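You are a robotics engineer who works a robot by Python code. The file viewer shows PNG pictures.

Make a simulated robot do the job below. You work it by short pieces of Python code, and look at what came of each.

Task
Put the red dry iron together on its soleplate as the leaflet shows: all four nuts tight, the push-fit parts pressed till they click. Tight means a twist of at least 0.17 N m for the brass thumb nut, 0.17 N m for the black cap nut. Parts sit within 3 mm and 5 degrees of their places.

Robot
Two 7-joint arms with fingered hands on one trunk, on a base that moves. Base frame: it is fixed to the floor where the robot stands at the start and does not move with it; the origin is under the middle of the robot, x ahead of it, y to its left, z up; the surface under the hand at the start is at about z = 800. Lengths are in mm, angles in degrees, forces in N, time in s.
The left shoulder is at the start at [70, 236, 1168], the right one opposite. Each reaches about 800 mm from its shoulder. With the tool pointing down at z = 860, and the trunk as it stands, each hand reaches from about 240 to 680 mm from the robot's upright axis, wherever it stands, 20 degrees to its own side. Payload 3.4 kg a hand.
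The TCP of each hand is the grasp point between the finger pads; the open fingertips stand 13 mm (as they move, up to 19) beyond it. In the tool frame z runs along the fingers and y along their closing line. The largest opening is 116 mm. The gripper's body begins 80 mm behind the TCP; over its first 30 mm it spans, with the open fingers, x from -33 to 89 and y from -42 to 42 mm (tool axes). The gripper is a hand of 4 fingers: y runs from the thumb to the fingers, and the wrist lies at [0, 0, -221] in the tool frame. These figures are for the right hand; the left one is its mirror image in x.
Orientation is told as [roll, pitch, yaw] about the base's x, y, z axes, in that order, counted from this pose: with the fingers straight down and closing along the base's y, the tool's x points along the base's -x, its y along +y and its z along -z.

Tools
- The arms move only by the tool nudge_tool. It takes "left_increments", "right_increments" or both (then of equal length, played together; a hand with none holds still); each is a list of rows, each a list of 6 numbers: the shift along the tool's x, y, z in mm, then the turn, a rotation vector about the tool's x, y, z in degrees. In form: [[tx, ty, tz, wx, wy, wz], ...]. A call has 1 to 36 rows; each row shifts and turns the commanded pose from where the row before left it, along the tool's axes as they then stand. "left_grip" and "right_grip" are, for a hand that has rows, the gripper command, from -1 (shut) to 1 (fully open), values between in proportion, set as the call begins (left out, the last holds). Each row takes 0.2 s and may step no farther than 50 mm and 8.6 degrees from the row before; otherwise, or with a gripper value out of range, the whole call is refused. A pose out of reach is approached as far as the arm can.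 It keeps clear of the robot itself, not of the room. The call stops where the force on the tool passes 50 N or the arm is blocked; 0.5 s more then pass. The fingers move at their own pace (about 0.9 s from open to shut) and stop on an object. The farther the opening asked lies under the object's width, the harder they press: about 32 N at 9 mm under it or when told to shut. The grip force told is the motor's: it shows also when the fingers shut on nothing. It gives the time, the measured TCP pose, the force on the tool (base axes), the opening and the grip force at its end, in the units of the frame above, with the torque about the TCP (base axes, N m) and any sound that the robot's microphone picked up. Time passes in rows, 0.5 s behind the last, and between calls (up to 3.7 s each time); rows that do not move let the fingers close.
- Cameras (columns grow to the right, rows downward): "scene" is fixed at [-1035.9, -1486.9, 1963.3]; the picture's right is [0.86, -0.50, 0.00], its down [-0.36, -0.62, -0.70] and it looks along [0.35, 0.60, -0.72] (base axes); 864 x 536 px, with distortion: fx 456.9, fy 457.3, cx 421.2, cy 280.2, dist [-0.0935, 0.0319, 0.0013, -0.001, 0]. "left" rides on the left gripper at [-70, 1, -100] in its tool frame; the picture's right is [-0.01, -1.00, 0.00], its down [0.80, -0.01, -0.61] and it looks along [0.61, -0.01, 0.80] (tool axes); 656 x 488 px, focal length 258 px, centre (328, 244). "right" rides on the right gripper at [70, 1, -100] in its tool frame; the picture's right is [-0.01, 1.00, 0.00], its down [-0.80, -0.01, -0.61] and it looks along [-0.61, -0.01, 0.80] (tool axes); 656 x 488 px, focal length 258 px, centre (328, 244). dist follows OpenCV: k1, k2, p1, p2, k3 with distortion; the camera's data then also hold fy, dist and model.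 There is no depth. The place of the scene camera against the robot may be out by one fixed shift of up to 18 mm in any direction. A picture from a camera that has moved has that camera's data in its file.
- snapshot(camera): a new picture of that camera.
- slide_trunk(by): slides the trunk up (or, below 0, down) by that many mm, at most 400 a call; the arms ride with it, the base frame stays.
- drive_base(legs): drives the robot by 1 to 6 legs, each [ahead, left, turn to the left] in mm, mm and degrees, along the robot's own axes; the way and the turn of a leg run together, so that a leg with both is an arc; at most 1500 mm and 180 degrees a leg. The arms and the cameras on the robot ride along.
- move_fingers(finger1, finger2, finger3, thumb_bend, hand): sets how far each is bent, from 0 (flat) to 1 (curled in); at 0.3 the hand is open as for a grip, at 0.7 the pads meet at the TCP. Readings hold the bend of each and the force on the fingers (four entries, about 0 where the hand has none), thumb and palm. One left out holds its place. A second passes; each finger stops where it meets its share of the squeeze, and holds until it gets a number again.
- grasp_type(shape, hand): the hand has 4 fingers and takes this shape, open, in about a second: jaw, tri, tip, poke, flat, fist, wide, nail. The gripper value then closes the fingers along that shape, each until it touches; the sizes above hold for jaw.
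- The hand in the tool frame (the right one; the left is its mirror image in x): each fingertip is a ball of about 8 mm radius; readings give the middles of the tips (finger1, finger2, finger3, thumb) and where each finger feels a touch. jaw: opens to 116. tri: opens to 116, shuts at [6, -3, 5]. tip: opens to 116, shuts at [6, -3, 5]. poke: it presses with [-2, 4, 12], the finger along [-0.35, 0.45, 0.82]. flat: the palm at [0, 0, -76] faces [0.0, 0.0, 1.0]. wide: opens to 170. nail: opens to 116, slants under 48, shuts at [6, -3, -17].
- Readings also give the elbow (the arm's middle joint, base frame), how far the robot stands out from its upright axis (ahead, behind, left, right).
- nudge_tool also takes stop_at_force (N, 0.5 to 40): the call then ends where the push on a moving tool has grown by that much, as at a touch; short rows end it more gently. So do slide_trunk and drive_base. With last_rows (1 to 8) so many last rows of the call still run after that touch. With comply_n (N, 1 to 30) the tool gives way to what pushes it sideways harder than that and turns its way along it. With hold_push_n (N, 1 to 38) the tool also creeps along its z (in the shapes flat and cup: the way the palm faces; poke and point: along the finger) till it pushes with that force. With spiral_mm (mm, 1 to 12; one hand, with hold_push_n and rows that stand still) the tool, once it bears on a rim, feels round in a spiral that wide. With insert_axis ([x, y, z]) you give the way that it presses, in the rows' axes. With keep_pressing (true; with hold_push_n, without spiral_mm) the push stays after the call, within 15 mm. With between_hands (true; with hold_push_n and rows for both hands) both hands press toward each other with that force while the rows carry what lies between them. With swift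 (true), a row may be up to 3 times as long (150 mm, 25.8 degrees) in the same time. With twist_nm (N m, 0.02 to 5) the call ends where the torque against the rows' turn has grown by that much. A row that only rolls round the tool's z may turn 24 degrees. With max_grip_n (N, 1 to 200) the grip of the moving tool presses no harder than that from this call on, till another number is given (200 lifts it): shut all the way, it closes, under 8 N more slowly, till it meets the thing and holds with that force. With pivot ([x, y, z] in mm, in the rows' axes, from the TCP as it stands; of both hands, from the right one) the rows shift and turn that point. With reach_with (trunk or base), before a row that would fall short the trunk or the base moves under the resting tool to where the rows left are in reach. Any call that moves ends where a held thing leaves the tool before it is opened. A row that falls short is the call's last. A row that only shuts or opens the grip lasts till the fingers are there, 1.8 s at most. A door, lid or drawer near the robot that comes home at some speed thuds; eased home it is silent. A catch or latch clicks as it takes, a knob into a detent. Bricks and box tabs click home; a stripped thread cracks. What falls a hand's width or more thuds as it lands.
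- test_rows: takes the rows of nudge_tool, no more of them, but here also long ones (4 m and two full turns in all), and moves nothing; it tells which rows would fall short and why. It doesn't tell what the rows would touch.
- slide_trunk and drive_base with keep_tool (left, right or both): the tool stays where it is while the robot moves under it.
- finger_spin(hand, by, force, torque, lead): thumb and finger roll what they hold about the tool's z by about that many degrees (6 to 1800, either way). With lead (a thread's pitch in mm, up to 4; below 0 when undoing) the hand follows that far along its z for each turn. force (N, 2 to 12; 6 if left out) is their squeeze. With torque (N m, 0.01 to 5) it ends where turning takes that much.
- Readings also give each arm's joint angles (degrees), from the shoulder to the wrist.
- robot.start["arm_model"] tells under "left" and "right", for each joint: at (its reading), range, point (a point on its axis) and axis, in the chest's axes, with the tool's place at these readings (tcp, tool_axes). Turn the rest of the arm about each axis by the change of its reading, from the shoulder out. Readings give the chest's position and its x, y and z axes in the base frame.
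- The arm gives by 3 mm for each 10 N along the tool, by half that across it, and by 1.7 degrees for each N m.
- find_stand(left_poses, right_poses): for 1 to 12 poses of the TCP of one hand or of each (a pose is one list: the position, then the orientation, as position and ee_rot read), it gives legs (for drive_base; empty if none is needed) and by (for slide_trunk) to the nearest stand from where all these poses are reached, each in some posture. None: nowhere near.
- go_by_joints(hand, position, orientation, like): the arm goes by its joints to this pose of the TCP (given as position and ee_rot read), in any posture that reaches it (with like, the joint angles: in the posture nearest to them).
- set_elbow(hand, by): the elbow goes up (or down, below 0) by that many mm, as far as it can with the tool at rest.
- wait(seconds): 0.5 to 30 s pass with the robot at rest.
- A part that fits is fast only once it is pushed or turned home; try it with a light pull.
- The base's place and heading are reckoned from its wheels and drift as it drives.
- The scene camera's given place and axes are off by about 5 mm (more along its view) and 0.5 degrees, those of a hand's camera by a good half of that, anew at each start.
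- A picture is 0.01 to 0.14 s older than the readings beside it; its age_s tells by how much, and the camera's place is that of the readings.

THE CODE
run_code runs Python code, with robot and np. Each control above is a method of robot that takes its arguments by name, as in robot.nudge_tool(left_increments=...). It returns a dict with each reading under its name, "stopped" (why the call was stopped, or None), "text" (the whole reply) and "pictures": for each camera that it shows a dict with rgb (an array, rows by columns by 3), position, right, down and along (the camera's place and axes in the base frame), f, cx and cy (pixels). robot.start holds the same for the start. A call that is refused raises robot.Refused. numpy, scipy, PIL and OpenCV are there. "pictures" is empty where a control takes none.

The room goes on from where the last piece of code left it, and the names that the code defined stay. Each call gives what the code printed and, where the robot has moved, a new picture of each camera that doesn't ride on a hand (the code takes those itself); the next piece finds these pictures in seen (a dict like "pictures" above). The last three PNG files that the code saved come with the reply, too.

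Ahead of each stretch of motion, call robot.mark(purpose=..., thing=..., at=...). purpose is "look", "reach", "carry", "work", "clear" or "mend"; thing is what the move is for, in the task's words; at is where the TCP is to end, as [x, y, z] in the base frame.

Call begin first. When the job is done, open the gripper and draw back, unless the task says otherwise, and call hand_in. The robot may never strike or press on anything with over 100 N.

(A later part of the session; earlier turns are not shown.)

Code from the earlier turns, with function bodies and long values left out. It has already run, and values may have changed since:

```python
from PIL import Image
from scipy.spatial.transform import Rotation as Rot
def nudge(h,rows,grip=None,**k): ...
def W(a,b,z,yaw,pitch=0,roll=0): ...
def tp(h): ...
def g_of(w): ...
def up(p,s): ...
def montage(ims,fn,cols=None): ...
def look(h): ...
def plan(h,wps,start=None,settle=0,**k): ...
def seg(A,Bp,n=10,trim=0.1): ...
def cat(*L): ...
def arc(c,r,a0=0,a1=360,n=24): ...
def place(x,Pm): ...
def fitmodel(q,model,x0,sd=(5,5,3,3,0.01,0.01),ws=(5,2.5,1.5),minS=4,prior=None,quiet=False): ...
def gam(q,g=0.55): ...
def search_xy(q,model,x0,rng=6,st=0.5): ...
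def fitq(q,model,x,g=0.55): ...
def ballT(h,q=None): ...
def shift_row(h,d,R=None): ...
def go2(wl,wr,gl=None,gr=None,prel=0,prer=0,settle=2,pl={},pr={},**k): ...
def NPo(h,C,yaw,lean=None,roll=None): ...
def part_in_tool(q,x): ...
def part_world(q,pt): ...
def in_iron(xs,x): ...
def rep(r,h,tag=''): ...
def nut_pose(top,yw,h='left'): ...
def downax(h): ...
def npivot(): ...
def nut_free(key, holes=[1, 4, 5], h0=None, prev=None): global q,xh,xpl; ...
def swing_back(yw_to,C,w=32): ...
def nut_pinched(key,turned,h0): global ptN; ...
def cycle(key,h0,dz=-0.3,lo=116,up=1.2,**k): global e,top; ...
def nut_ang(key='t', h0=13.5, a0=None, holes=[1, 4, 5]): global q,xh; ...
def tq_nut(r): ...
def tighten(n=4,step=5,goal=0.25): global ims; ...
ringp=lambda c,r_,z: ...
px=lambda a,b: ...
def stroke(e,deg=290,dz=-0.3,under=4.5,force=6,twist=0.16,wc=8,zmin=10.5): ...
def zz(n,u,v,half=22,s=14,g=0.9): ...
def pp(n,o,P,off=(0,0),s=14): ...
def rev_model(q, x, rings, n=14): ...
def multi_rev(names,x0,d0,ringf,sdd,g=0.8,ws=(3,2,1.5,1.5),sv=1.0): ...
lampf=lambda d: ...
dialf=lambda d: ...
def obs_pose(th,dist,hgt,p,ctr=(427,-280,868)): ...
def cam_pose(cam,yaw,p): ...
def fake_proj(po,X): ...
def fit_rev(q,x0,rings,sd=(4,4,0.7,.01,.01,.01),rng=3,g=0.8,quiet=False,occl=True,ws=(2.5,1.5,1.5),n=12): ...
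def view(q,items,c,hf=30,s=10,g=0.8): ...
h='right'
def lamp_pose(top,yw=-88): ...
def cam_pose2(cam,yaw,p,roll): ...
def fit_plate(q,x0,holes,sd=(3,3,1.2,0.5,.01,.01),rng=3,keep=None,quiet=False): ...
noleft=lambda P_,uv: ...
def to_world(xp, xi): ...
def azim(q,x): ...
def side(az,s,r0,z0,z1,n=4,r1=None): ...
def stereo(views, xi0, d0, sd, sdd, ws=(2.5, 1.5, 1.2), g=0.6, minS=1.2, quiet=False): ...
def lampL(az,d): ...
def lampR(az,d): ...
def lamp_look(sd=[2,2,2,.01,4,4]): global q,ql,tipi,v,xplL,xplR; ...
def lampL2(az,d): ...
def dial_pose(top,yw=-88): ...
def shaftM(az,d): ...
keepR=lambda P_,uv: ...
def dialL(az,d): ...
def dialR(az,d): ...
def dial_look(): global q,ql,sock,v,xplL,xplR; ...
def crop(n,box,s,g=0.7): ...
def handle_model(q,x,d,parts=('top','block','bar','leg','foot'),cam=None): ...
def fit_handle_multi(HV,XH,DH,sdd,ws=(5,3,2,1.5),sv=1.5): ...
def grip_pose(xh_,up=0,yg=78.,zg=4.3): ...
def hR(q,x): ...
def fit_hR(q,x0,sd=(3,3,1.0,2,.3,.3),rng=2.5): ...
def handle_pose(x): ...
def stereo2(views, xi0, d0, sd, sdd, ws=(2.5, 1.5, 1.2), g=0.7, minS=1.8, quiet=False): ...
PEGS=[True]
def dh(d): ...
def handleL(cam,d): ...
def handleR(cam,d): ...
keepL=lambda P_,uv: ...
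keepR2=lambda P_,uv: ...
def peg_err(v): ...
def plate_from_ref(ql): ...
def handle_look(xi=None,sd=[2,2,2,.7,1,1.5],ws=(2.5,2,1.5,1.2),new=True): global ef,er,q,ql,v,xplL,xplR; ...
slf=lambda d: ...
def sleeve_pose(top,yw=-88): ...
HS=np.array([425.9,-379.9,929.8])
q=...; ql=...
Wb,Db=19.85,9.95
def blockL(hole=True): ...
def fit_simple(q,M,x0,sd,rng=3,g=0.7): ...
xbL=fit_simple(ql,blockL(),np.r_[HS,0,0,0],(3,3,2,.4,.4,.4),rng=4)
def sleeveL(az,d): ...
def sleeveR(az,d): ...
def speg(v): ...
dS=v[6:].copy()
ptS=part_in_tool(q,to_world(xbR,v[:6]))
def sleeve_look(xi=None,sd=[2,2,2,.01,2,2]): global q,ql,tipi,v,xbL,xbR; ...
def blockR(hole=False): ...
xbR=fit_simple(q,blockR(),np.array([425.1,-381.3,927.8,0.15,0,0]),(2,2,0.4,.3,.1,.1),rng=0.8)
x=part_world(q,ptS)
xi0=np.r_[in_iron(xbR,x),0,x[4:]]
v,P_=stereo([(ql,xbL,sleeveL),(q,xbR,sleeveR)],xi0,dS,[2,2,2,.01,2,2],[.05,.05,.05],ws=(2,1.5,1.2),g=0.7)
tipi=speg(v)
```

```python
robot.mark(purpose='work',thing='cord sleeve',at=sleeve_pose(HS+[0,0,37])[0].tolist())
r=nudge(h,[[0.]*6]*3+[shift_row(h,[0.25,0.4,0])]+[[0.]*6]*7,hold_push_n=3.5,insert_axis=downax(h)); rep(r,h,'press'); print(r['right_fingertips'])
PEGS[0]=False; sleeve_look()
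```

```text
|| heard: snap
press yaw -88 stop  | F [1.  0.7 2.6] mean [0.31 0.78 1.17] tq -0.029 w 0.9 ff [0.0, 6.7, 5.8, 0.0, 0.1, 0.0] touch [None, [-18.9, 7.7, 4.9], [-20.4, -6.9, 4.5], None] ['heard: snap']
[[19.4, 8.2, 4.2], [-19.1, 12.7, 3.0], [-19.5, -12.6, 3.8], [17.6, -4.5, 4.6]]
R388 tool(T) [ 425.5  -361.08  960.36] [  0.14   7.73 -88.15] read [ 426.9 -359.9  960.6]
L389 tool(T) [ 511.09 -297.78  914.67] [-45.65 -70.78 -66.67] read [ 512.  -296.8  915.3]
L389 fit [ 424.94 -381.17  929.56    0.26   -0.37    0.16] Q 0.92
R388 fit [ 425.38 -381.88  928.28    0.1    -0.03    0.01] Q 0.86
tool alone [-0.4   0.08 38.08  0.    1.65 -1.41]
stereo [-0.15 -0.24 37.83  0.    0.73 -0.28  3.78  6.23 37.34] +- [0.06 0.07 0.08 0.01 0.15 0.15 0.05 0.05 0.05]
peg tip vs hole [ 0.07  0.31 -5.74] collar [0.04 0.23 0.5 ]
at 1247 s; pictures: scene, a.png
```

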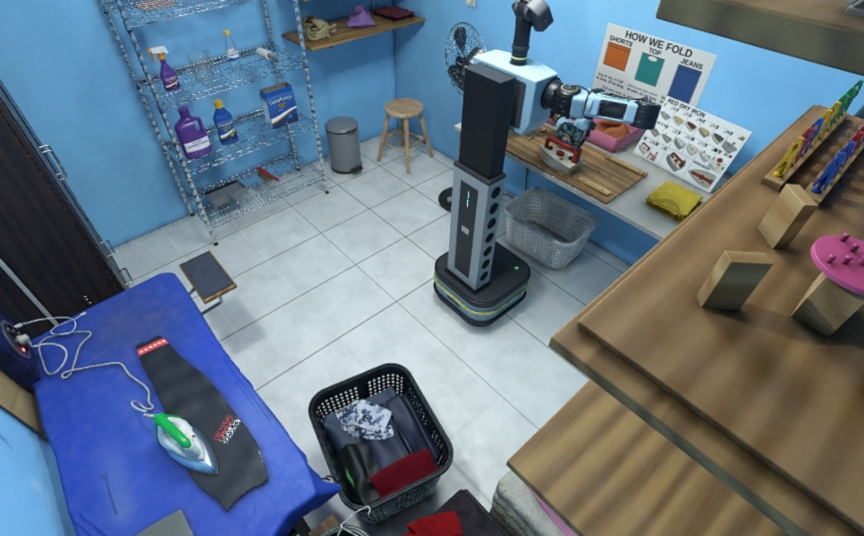

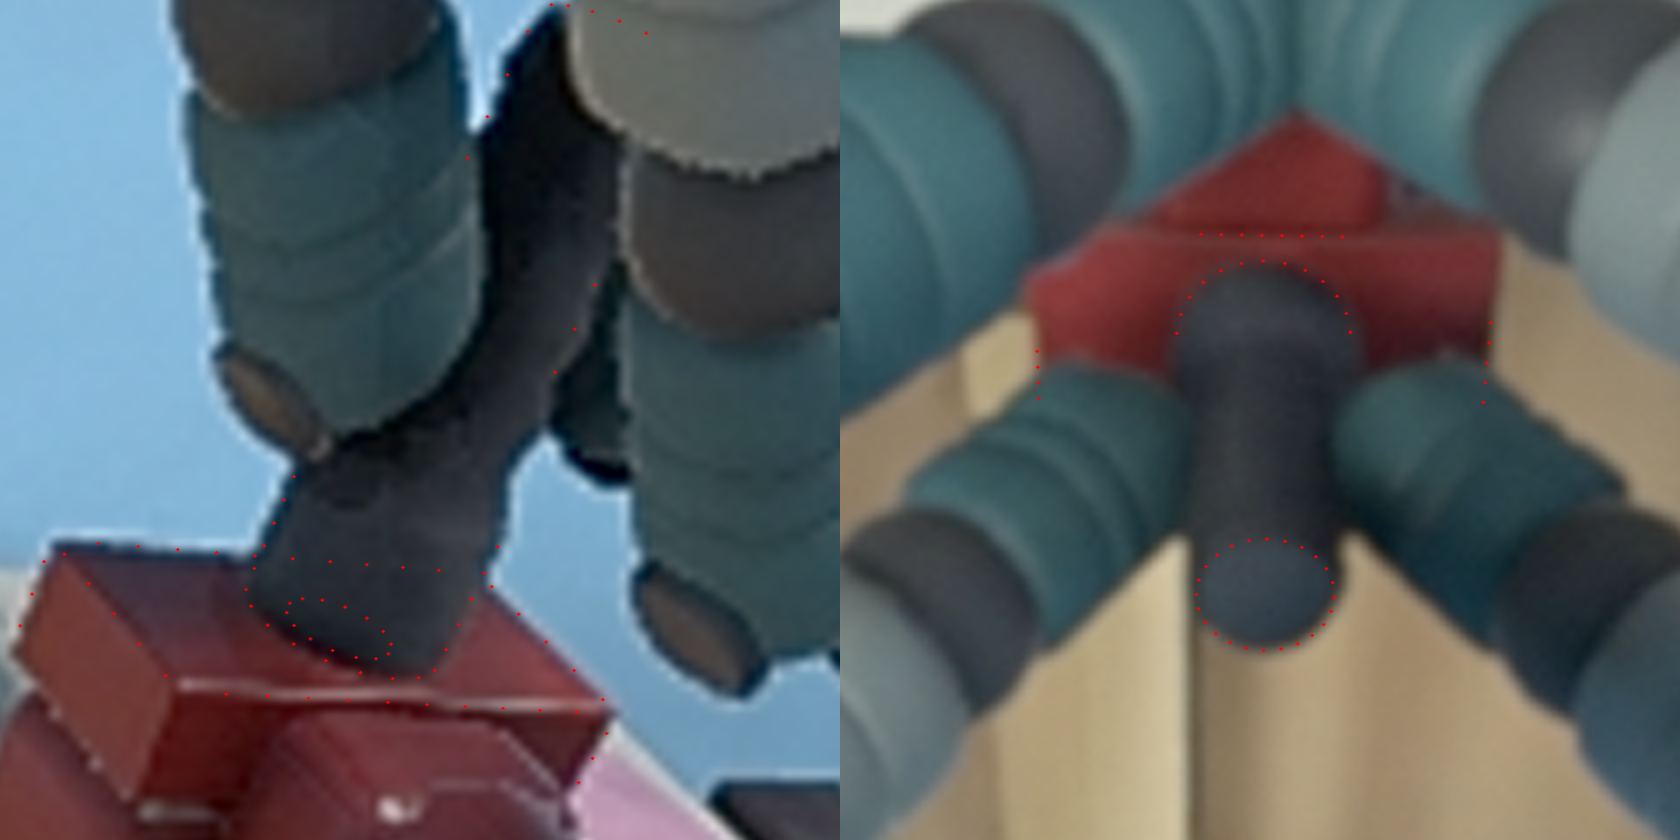

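```python
z0=tp(h)[0][2]
r=nudge(h,[shift_row(h,[0,0,1.1])]*2+[[0.]*6]*3); rep(r,h,'pull'); print(tp(h)[0][2]-z0)
sleeve_look(xi=v[:6].copy())
```

```text
pull yaw -88 stop  | F [-0.5 -0.4 -1.9] mean [ 0.66 -0.02 -1.72] tq 0.029 w 0.8 ff [0.0, 5.7, 4.9, 0.0, 0.1, 0.1] touch [None, [-18.9, 6.8, 4.7], [-20.2, -6.4, 4.6], None] []
-0.39999999999997726
R390 tool(T) [ 426.98 -360.23  960.13] [  0.02   7.96 -88.14] read [ 426.4 -360.   960.2]
L391 tool(T) [ 511.39 -298.19  914.56] [-45.67 -70.75 -66.66] read [ 512.3 -297.2  915.1]
L391 fit [ 424.78 -381.44  929.41    0.27   -0.39    0.16] Q 0.83
R390 fit [ 426.94 -380.73  928.34    0.08   -0.06    0.01] Q 0.76
tool alone [-0.15 -0.24 37.83  0.    0.73 -0.28]
stereo [-0.13  0.17 37.88  0.    0.24 -0.25  3.78  6.23 37.35] +- [0.06 0.08 0.08 0.01 0.16 0.15 0.05 0.05 0.05]
peg tip vs hole [ 0.06  0.35 -5.69] collar [0.03 0.33 0.54]
at 1248 s; pictures: scene, a.png
```

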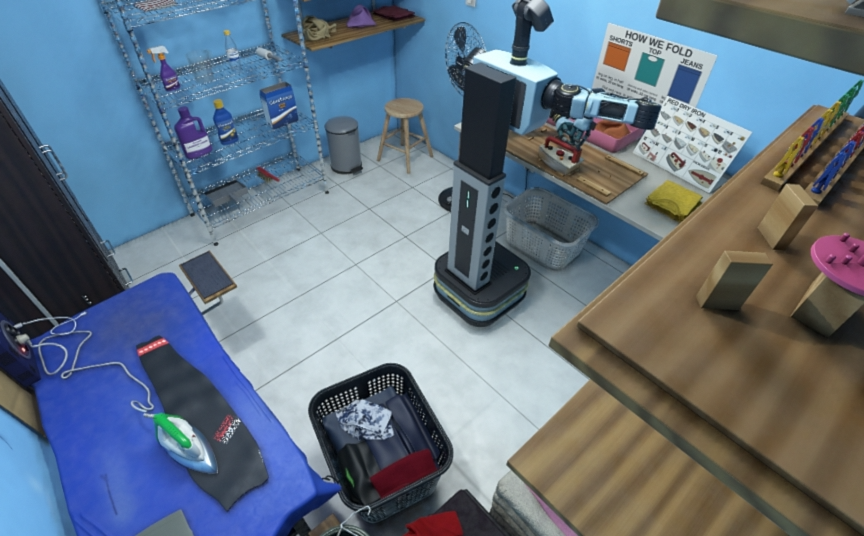

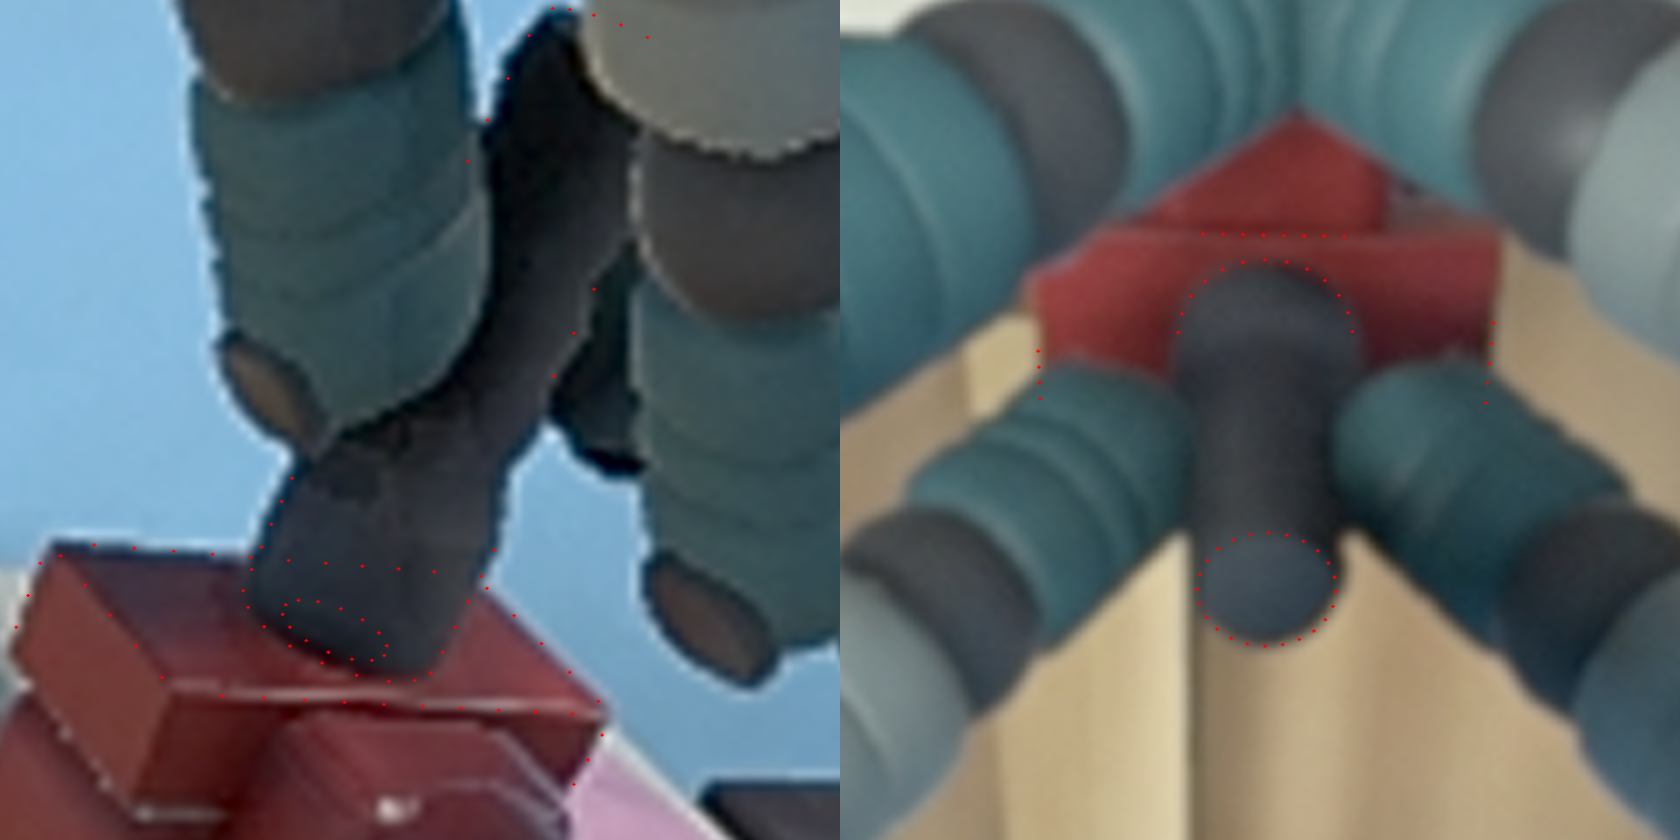

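```python
cb=ballT(h)
L1=cam_pose2([590,-170,1035],-114,72,-14); L2=cam_pose2([610,-90,1075],-114,66,-14)
R1=NPo(h,cb+[6,-4,48],-88); R2=W(490,-560,1020,-86,6)
print([fake_proj(L2,X).tolist() for X in [(426,-379,968),(426,-379,868),(426,-213,868),(426,-170,820),(480,-390,813)]])
for nm,w_ in (('left',[L1,L2]),('right',[R1,R2])): print(robot.test_rows(**{nm+'_increments':plan(nm,w_)})['text'][:120].split('\n')[0])
robot.mark(purpose='clear',thing='cord sleeve',at=R2[0].tolist())
r=go2([L1],[R1],gr=g_of(36),prer=2,settle=0,pr=dict(vmax=24)); rep(r,h,'up'); print(r['stopped'])
if not r['stopped'] and 'out of reach' not in r['text']:
    r=go2([L2],[R2],gl=1,gr=1); rep(r,h,'clear'); rep(r,'left')
ql=look('left'); q=look(h)
Image.fromarray(up(gam(ql,0.75),3)[:1200]).save('a.png'); Image.fromarray(up(gam(q,0.75),2)).save('b.png')
```

```text
[[385.0, 16.0], [354.0, 105.0], [405.0, 205.0], [400.0, 257.0], [308.0, 133.0]]
every row is in reach
every row is in reach
rows 6
up yaw -88 stop  | F [ 0.3  0.7 -0.9] mean None tq -0.006 w 35.9 ff [0.0, 0.0, 0.0, 0.0, 0.0, 0.0] touch None []
None
rows 7
clear yaw -86 stop  | F [-0.7  0.  -0.2] mean [ 0.47 -0.82  0.18] tq 0.013 w 116.0 ff [0.0, 0.1, 0.0, 0.0, 0.0, 0.0] touch None []
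 yaw -82 stop  | F [-0.2 -0.2  0.3] mean [ 0.12 -0.5   0.09] tq 0.033 w 114.6 ff [0.1, 0.1, 0.1, 0.1, 0.0, 0.0] touch None []
L392 tool(T) [ 568.91 -141.12  974.87] [-28.5 -62.7 -82. ] read [ 568.7 -142.9  973.3]
R393 tool(T) [ 489.84 -562.18 1018.27] [  0.38   6.04 -86.07] read [ 490.4 -561.6 1020. ]
at 1252 s; pictures: scene, a.png, b.png
```

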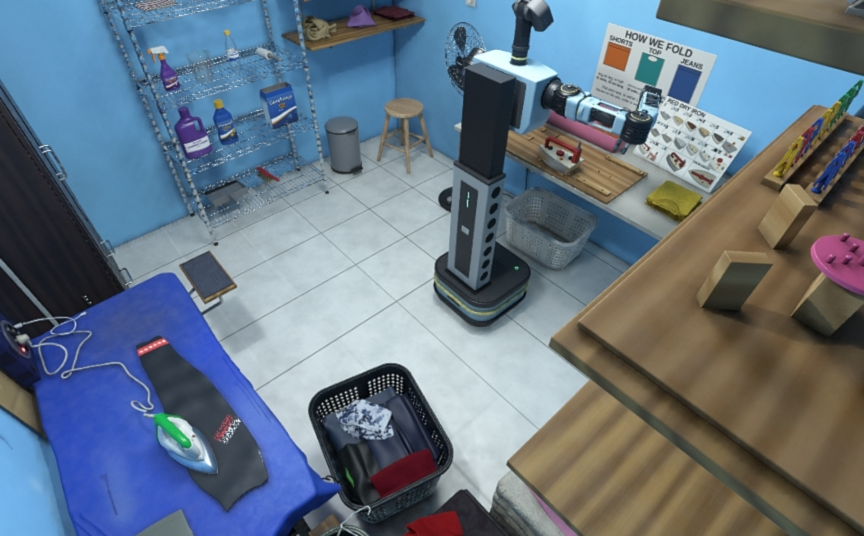

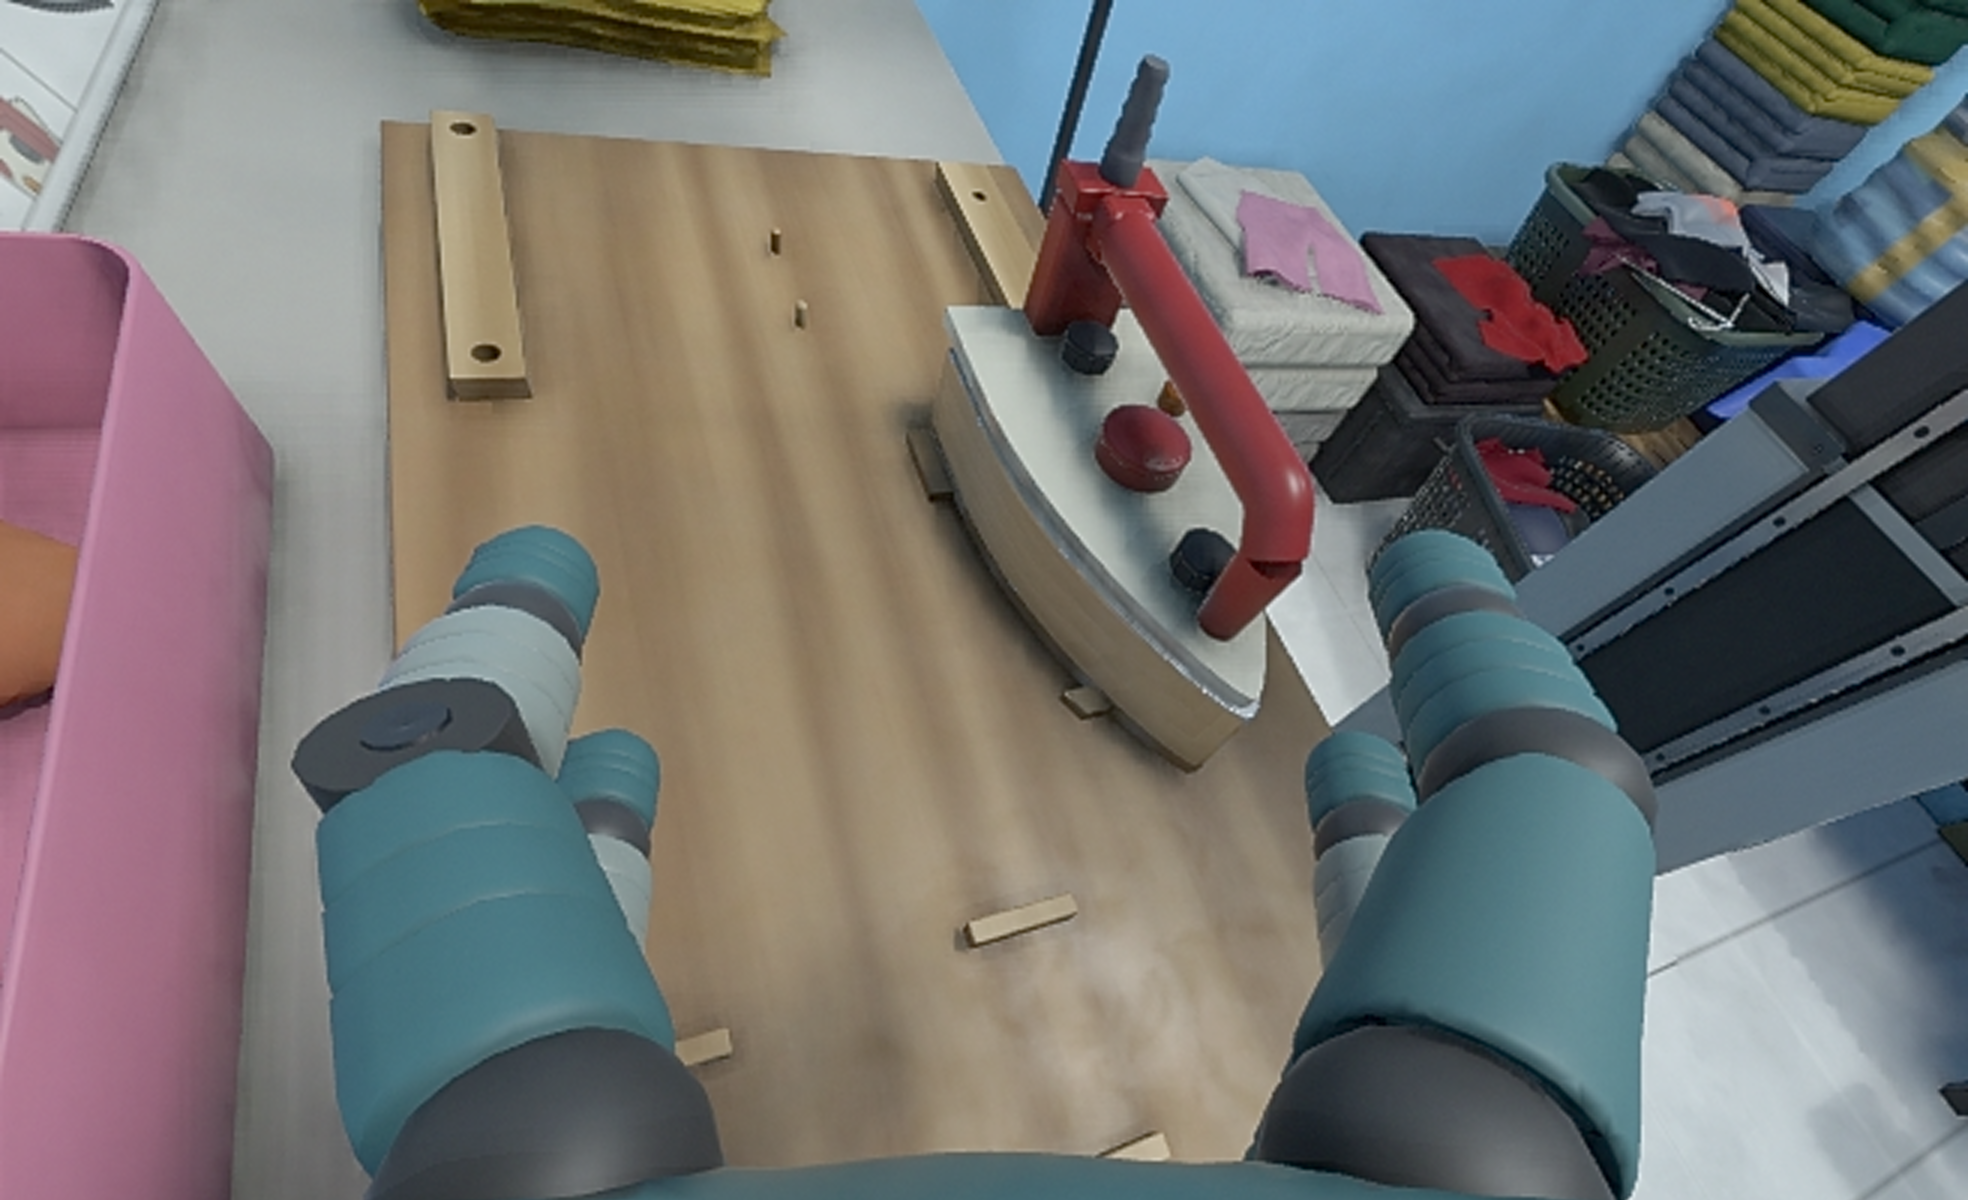

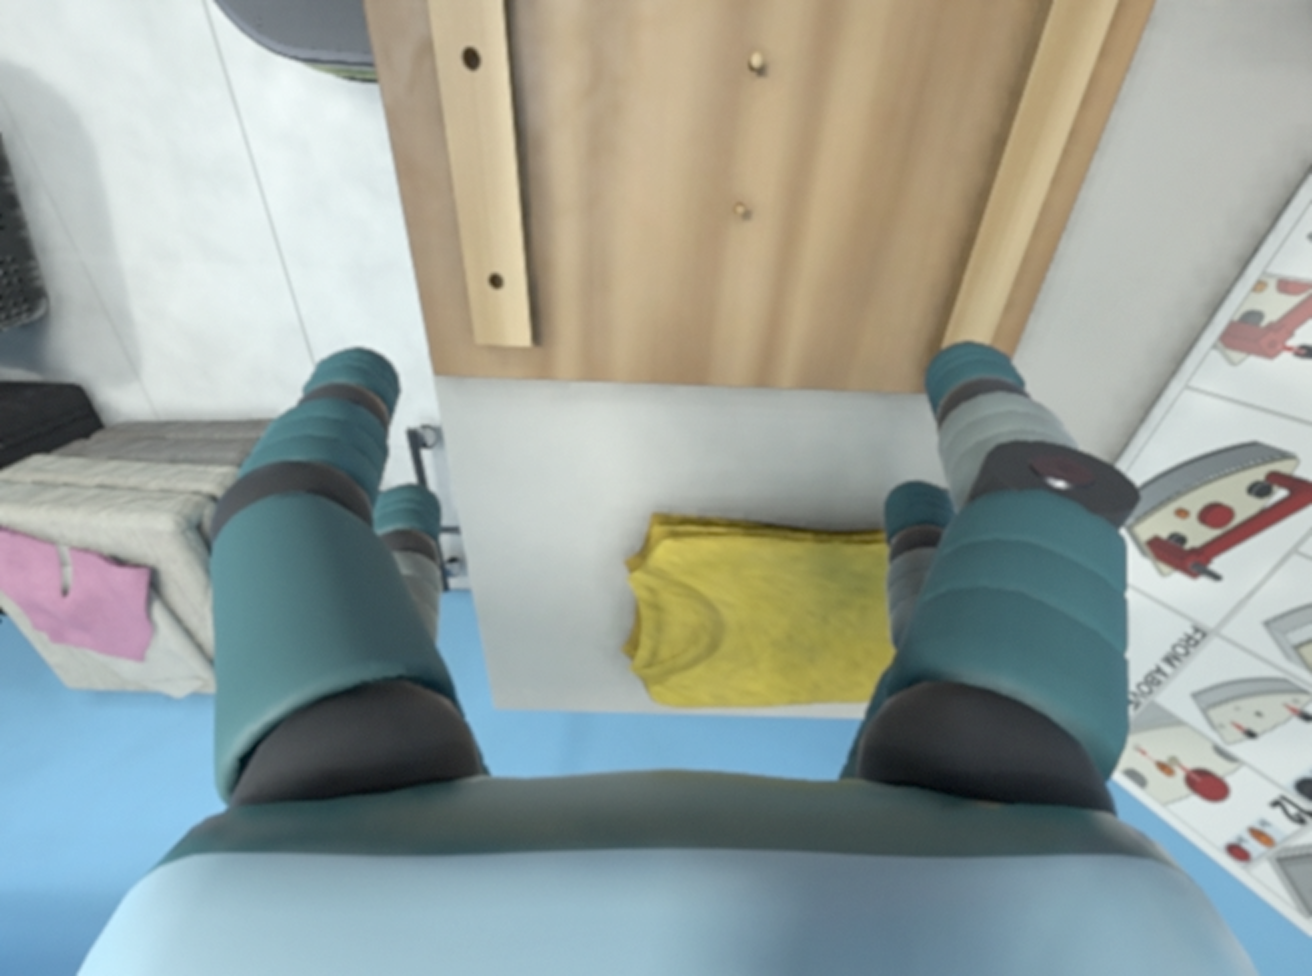

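```python
from PIL import Image
for cam in ("scene","left","right"):
    r = robot.snapshot(camera=cam)
    p = r["pictures"][cam]
    im = Image.fromarray(np.asarray(p["rgb"]).astype(np.uint8))
    im = im.resize((int(im.width*1.6), int(im.height*1.6)), Image.LANCZOS)
    im.save(f"final_{cam}.png")
print(r["text"][:1500])
```

```text
taken
at 1252 s; pictures: final_scene.png, final_left.png, final_right.png
```

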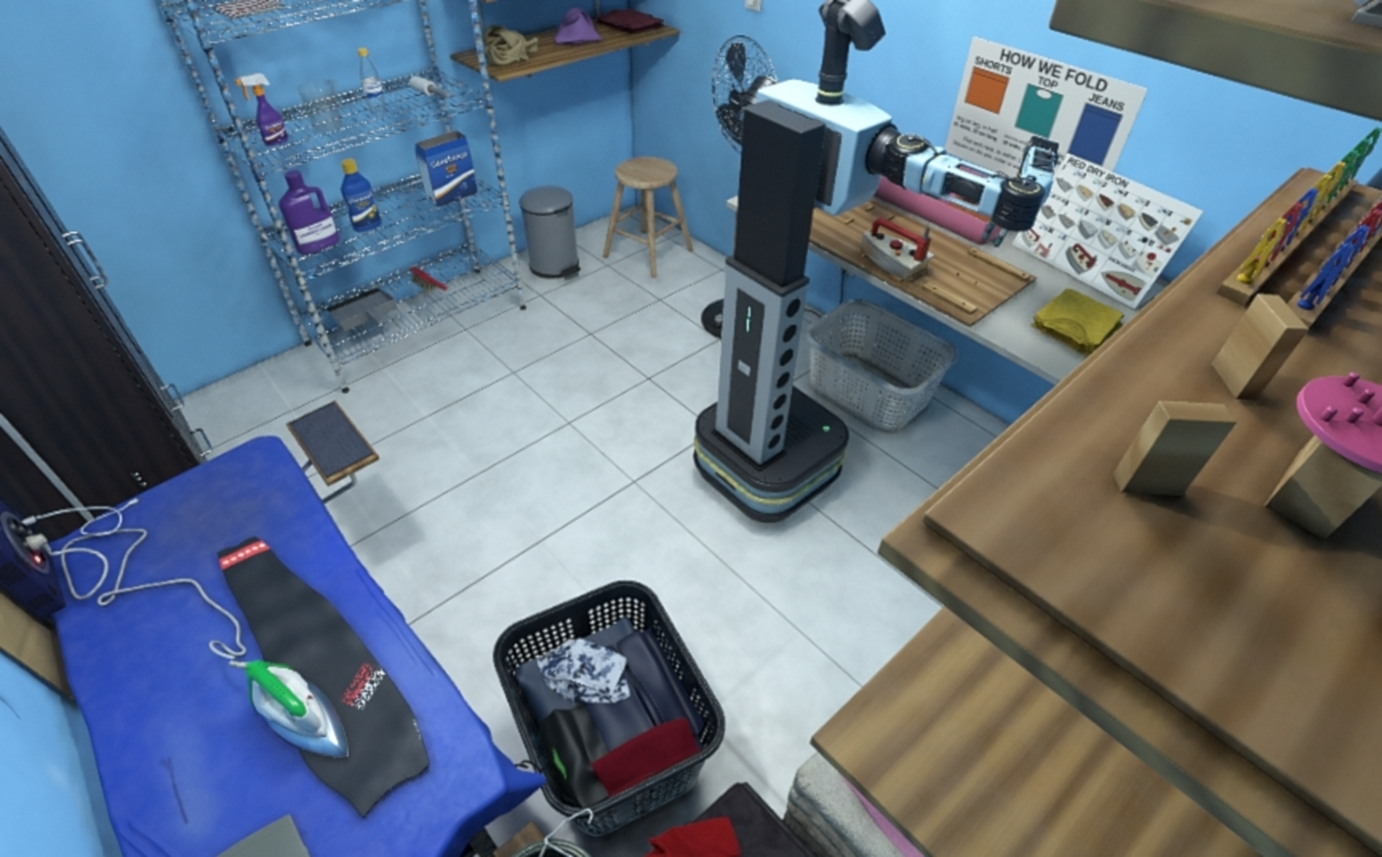

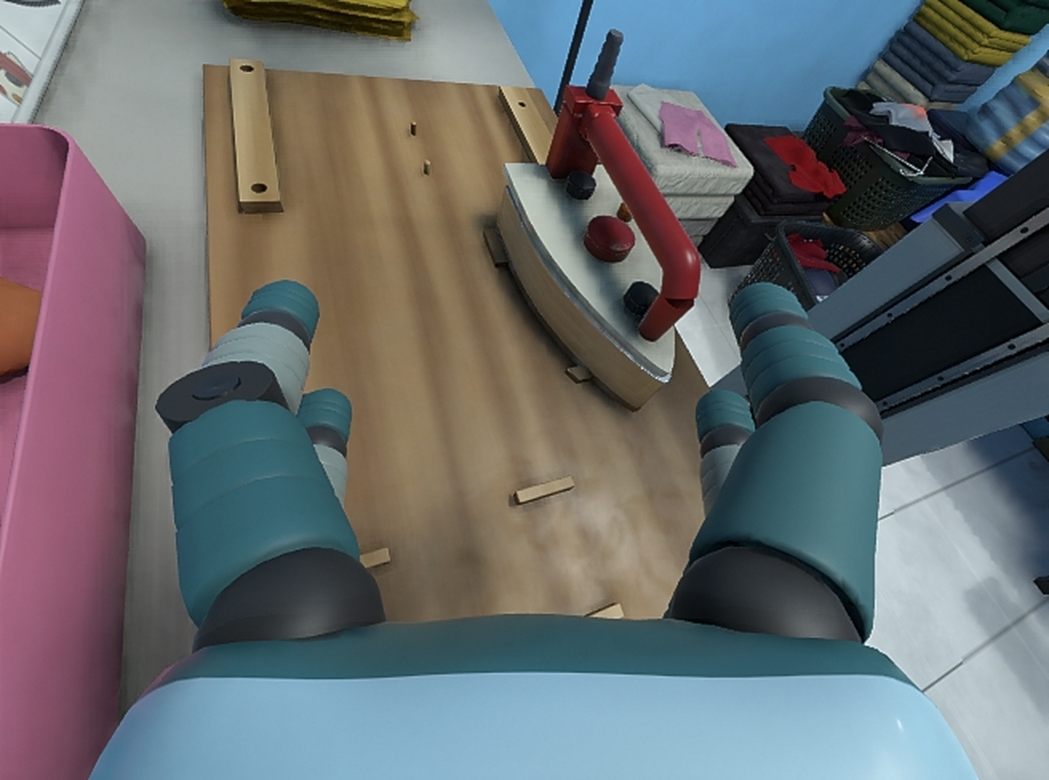

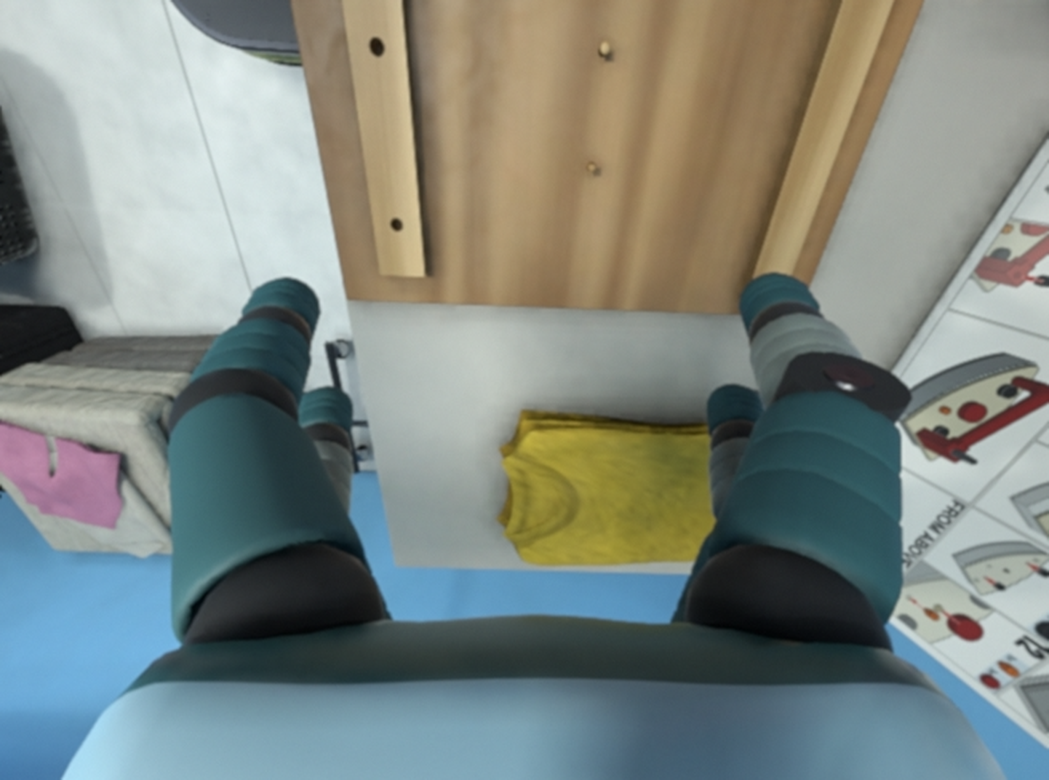

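Request:
hand_in()

```text
Handed in.
```

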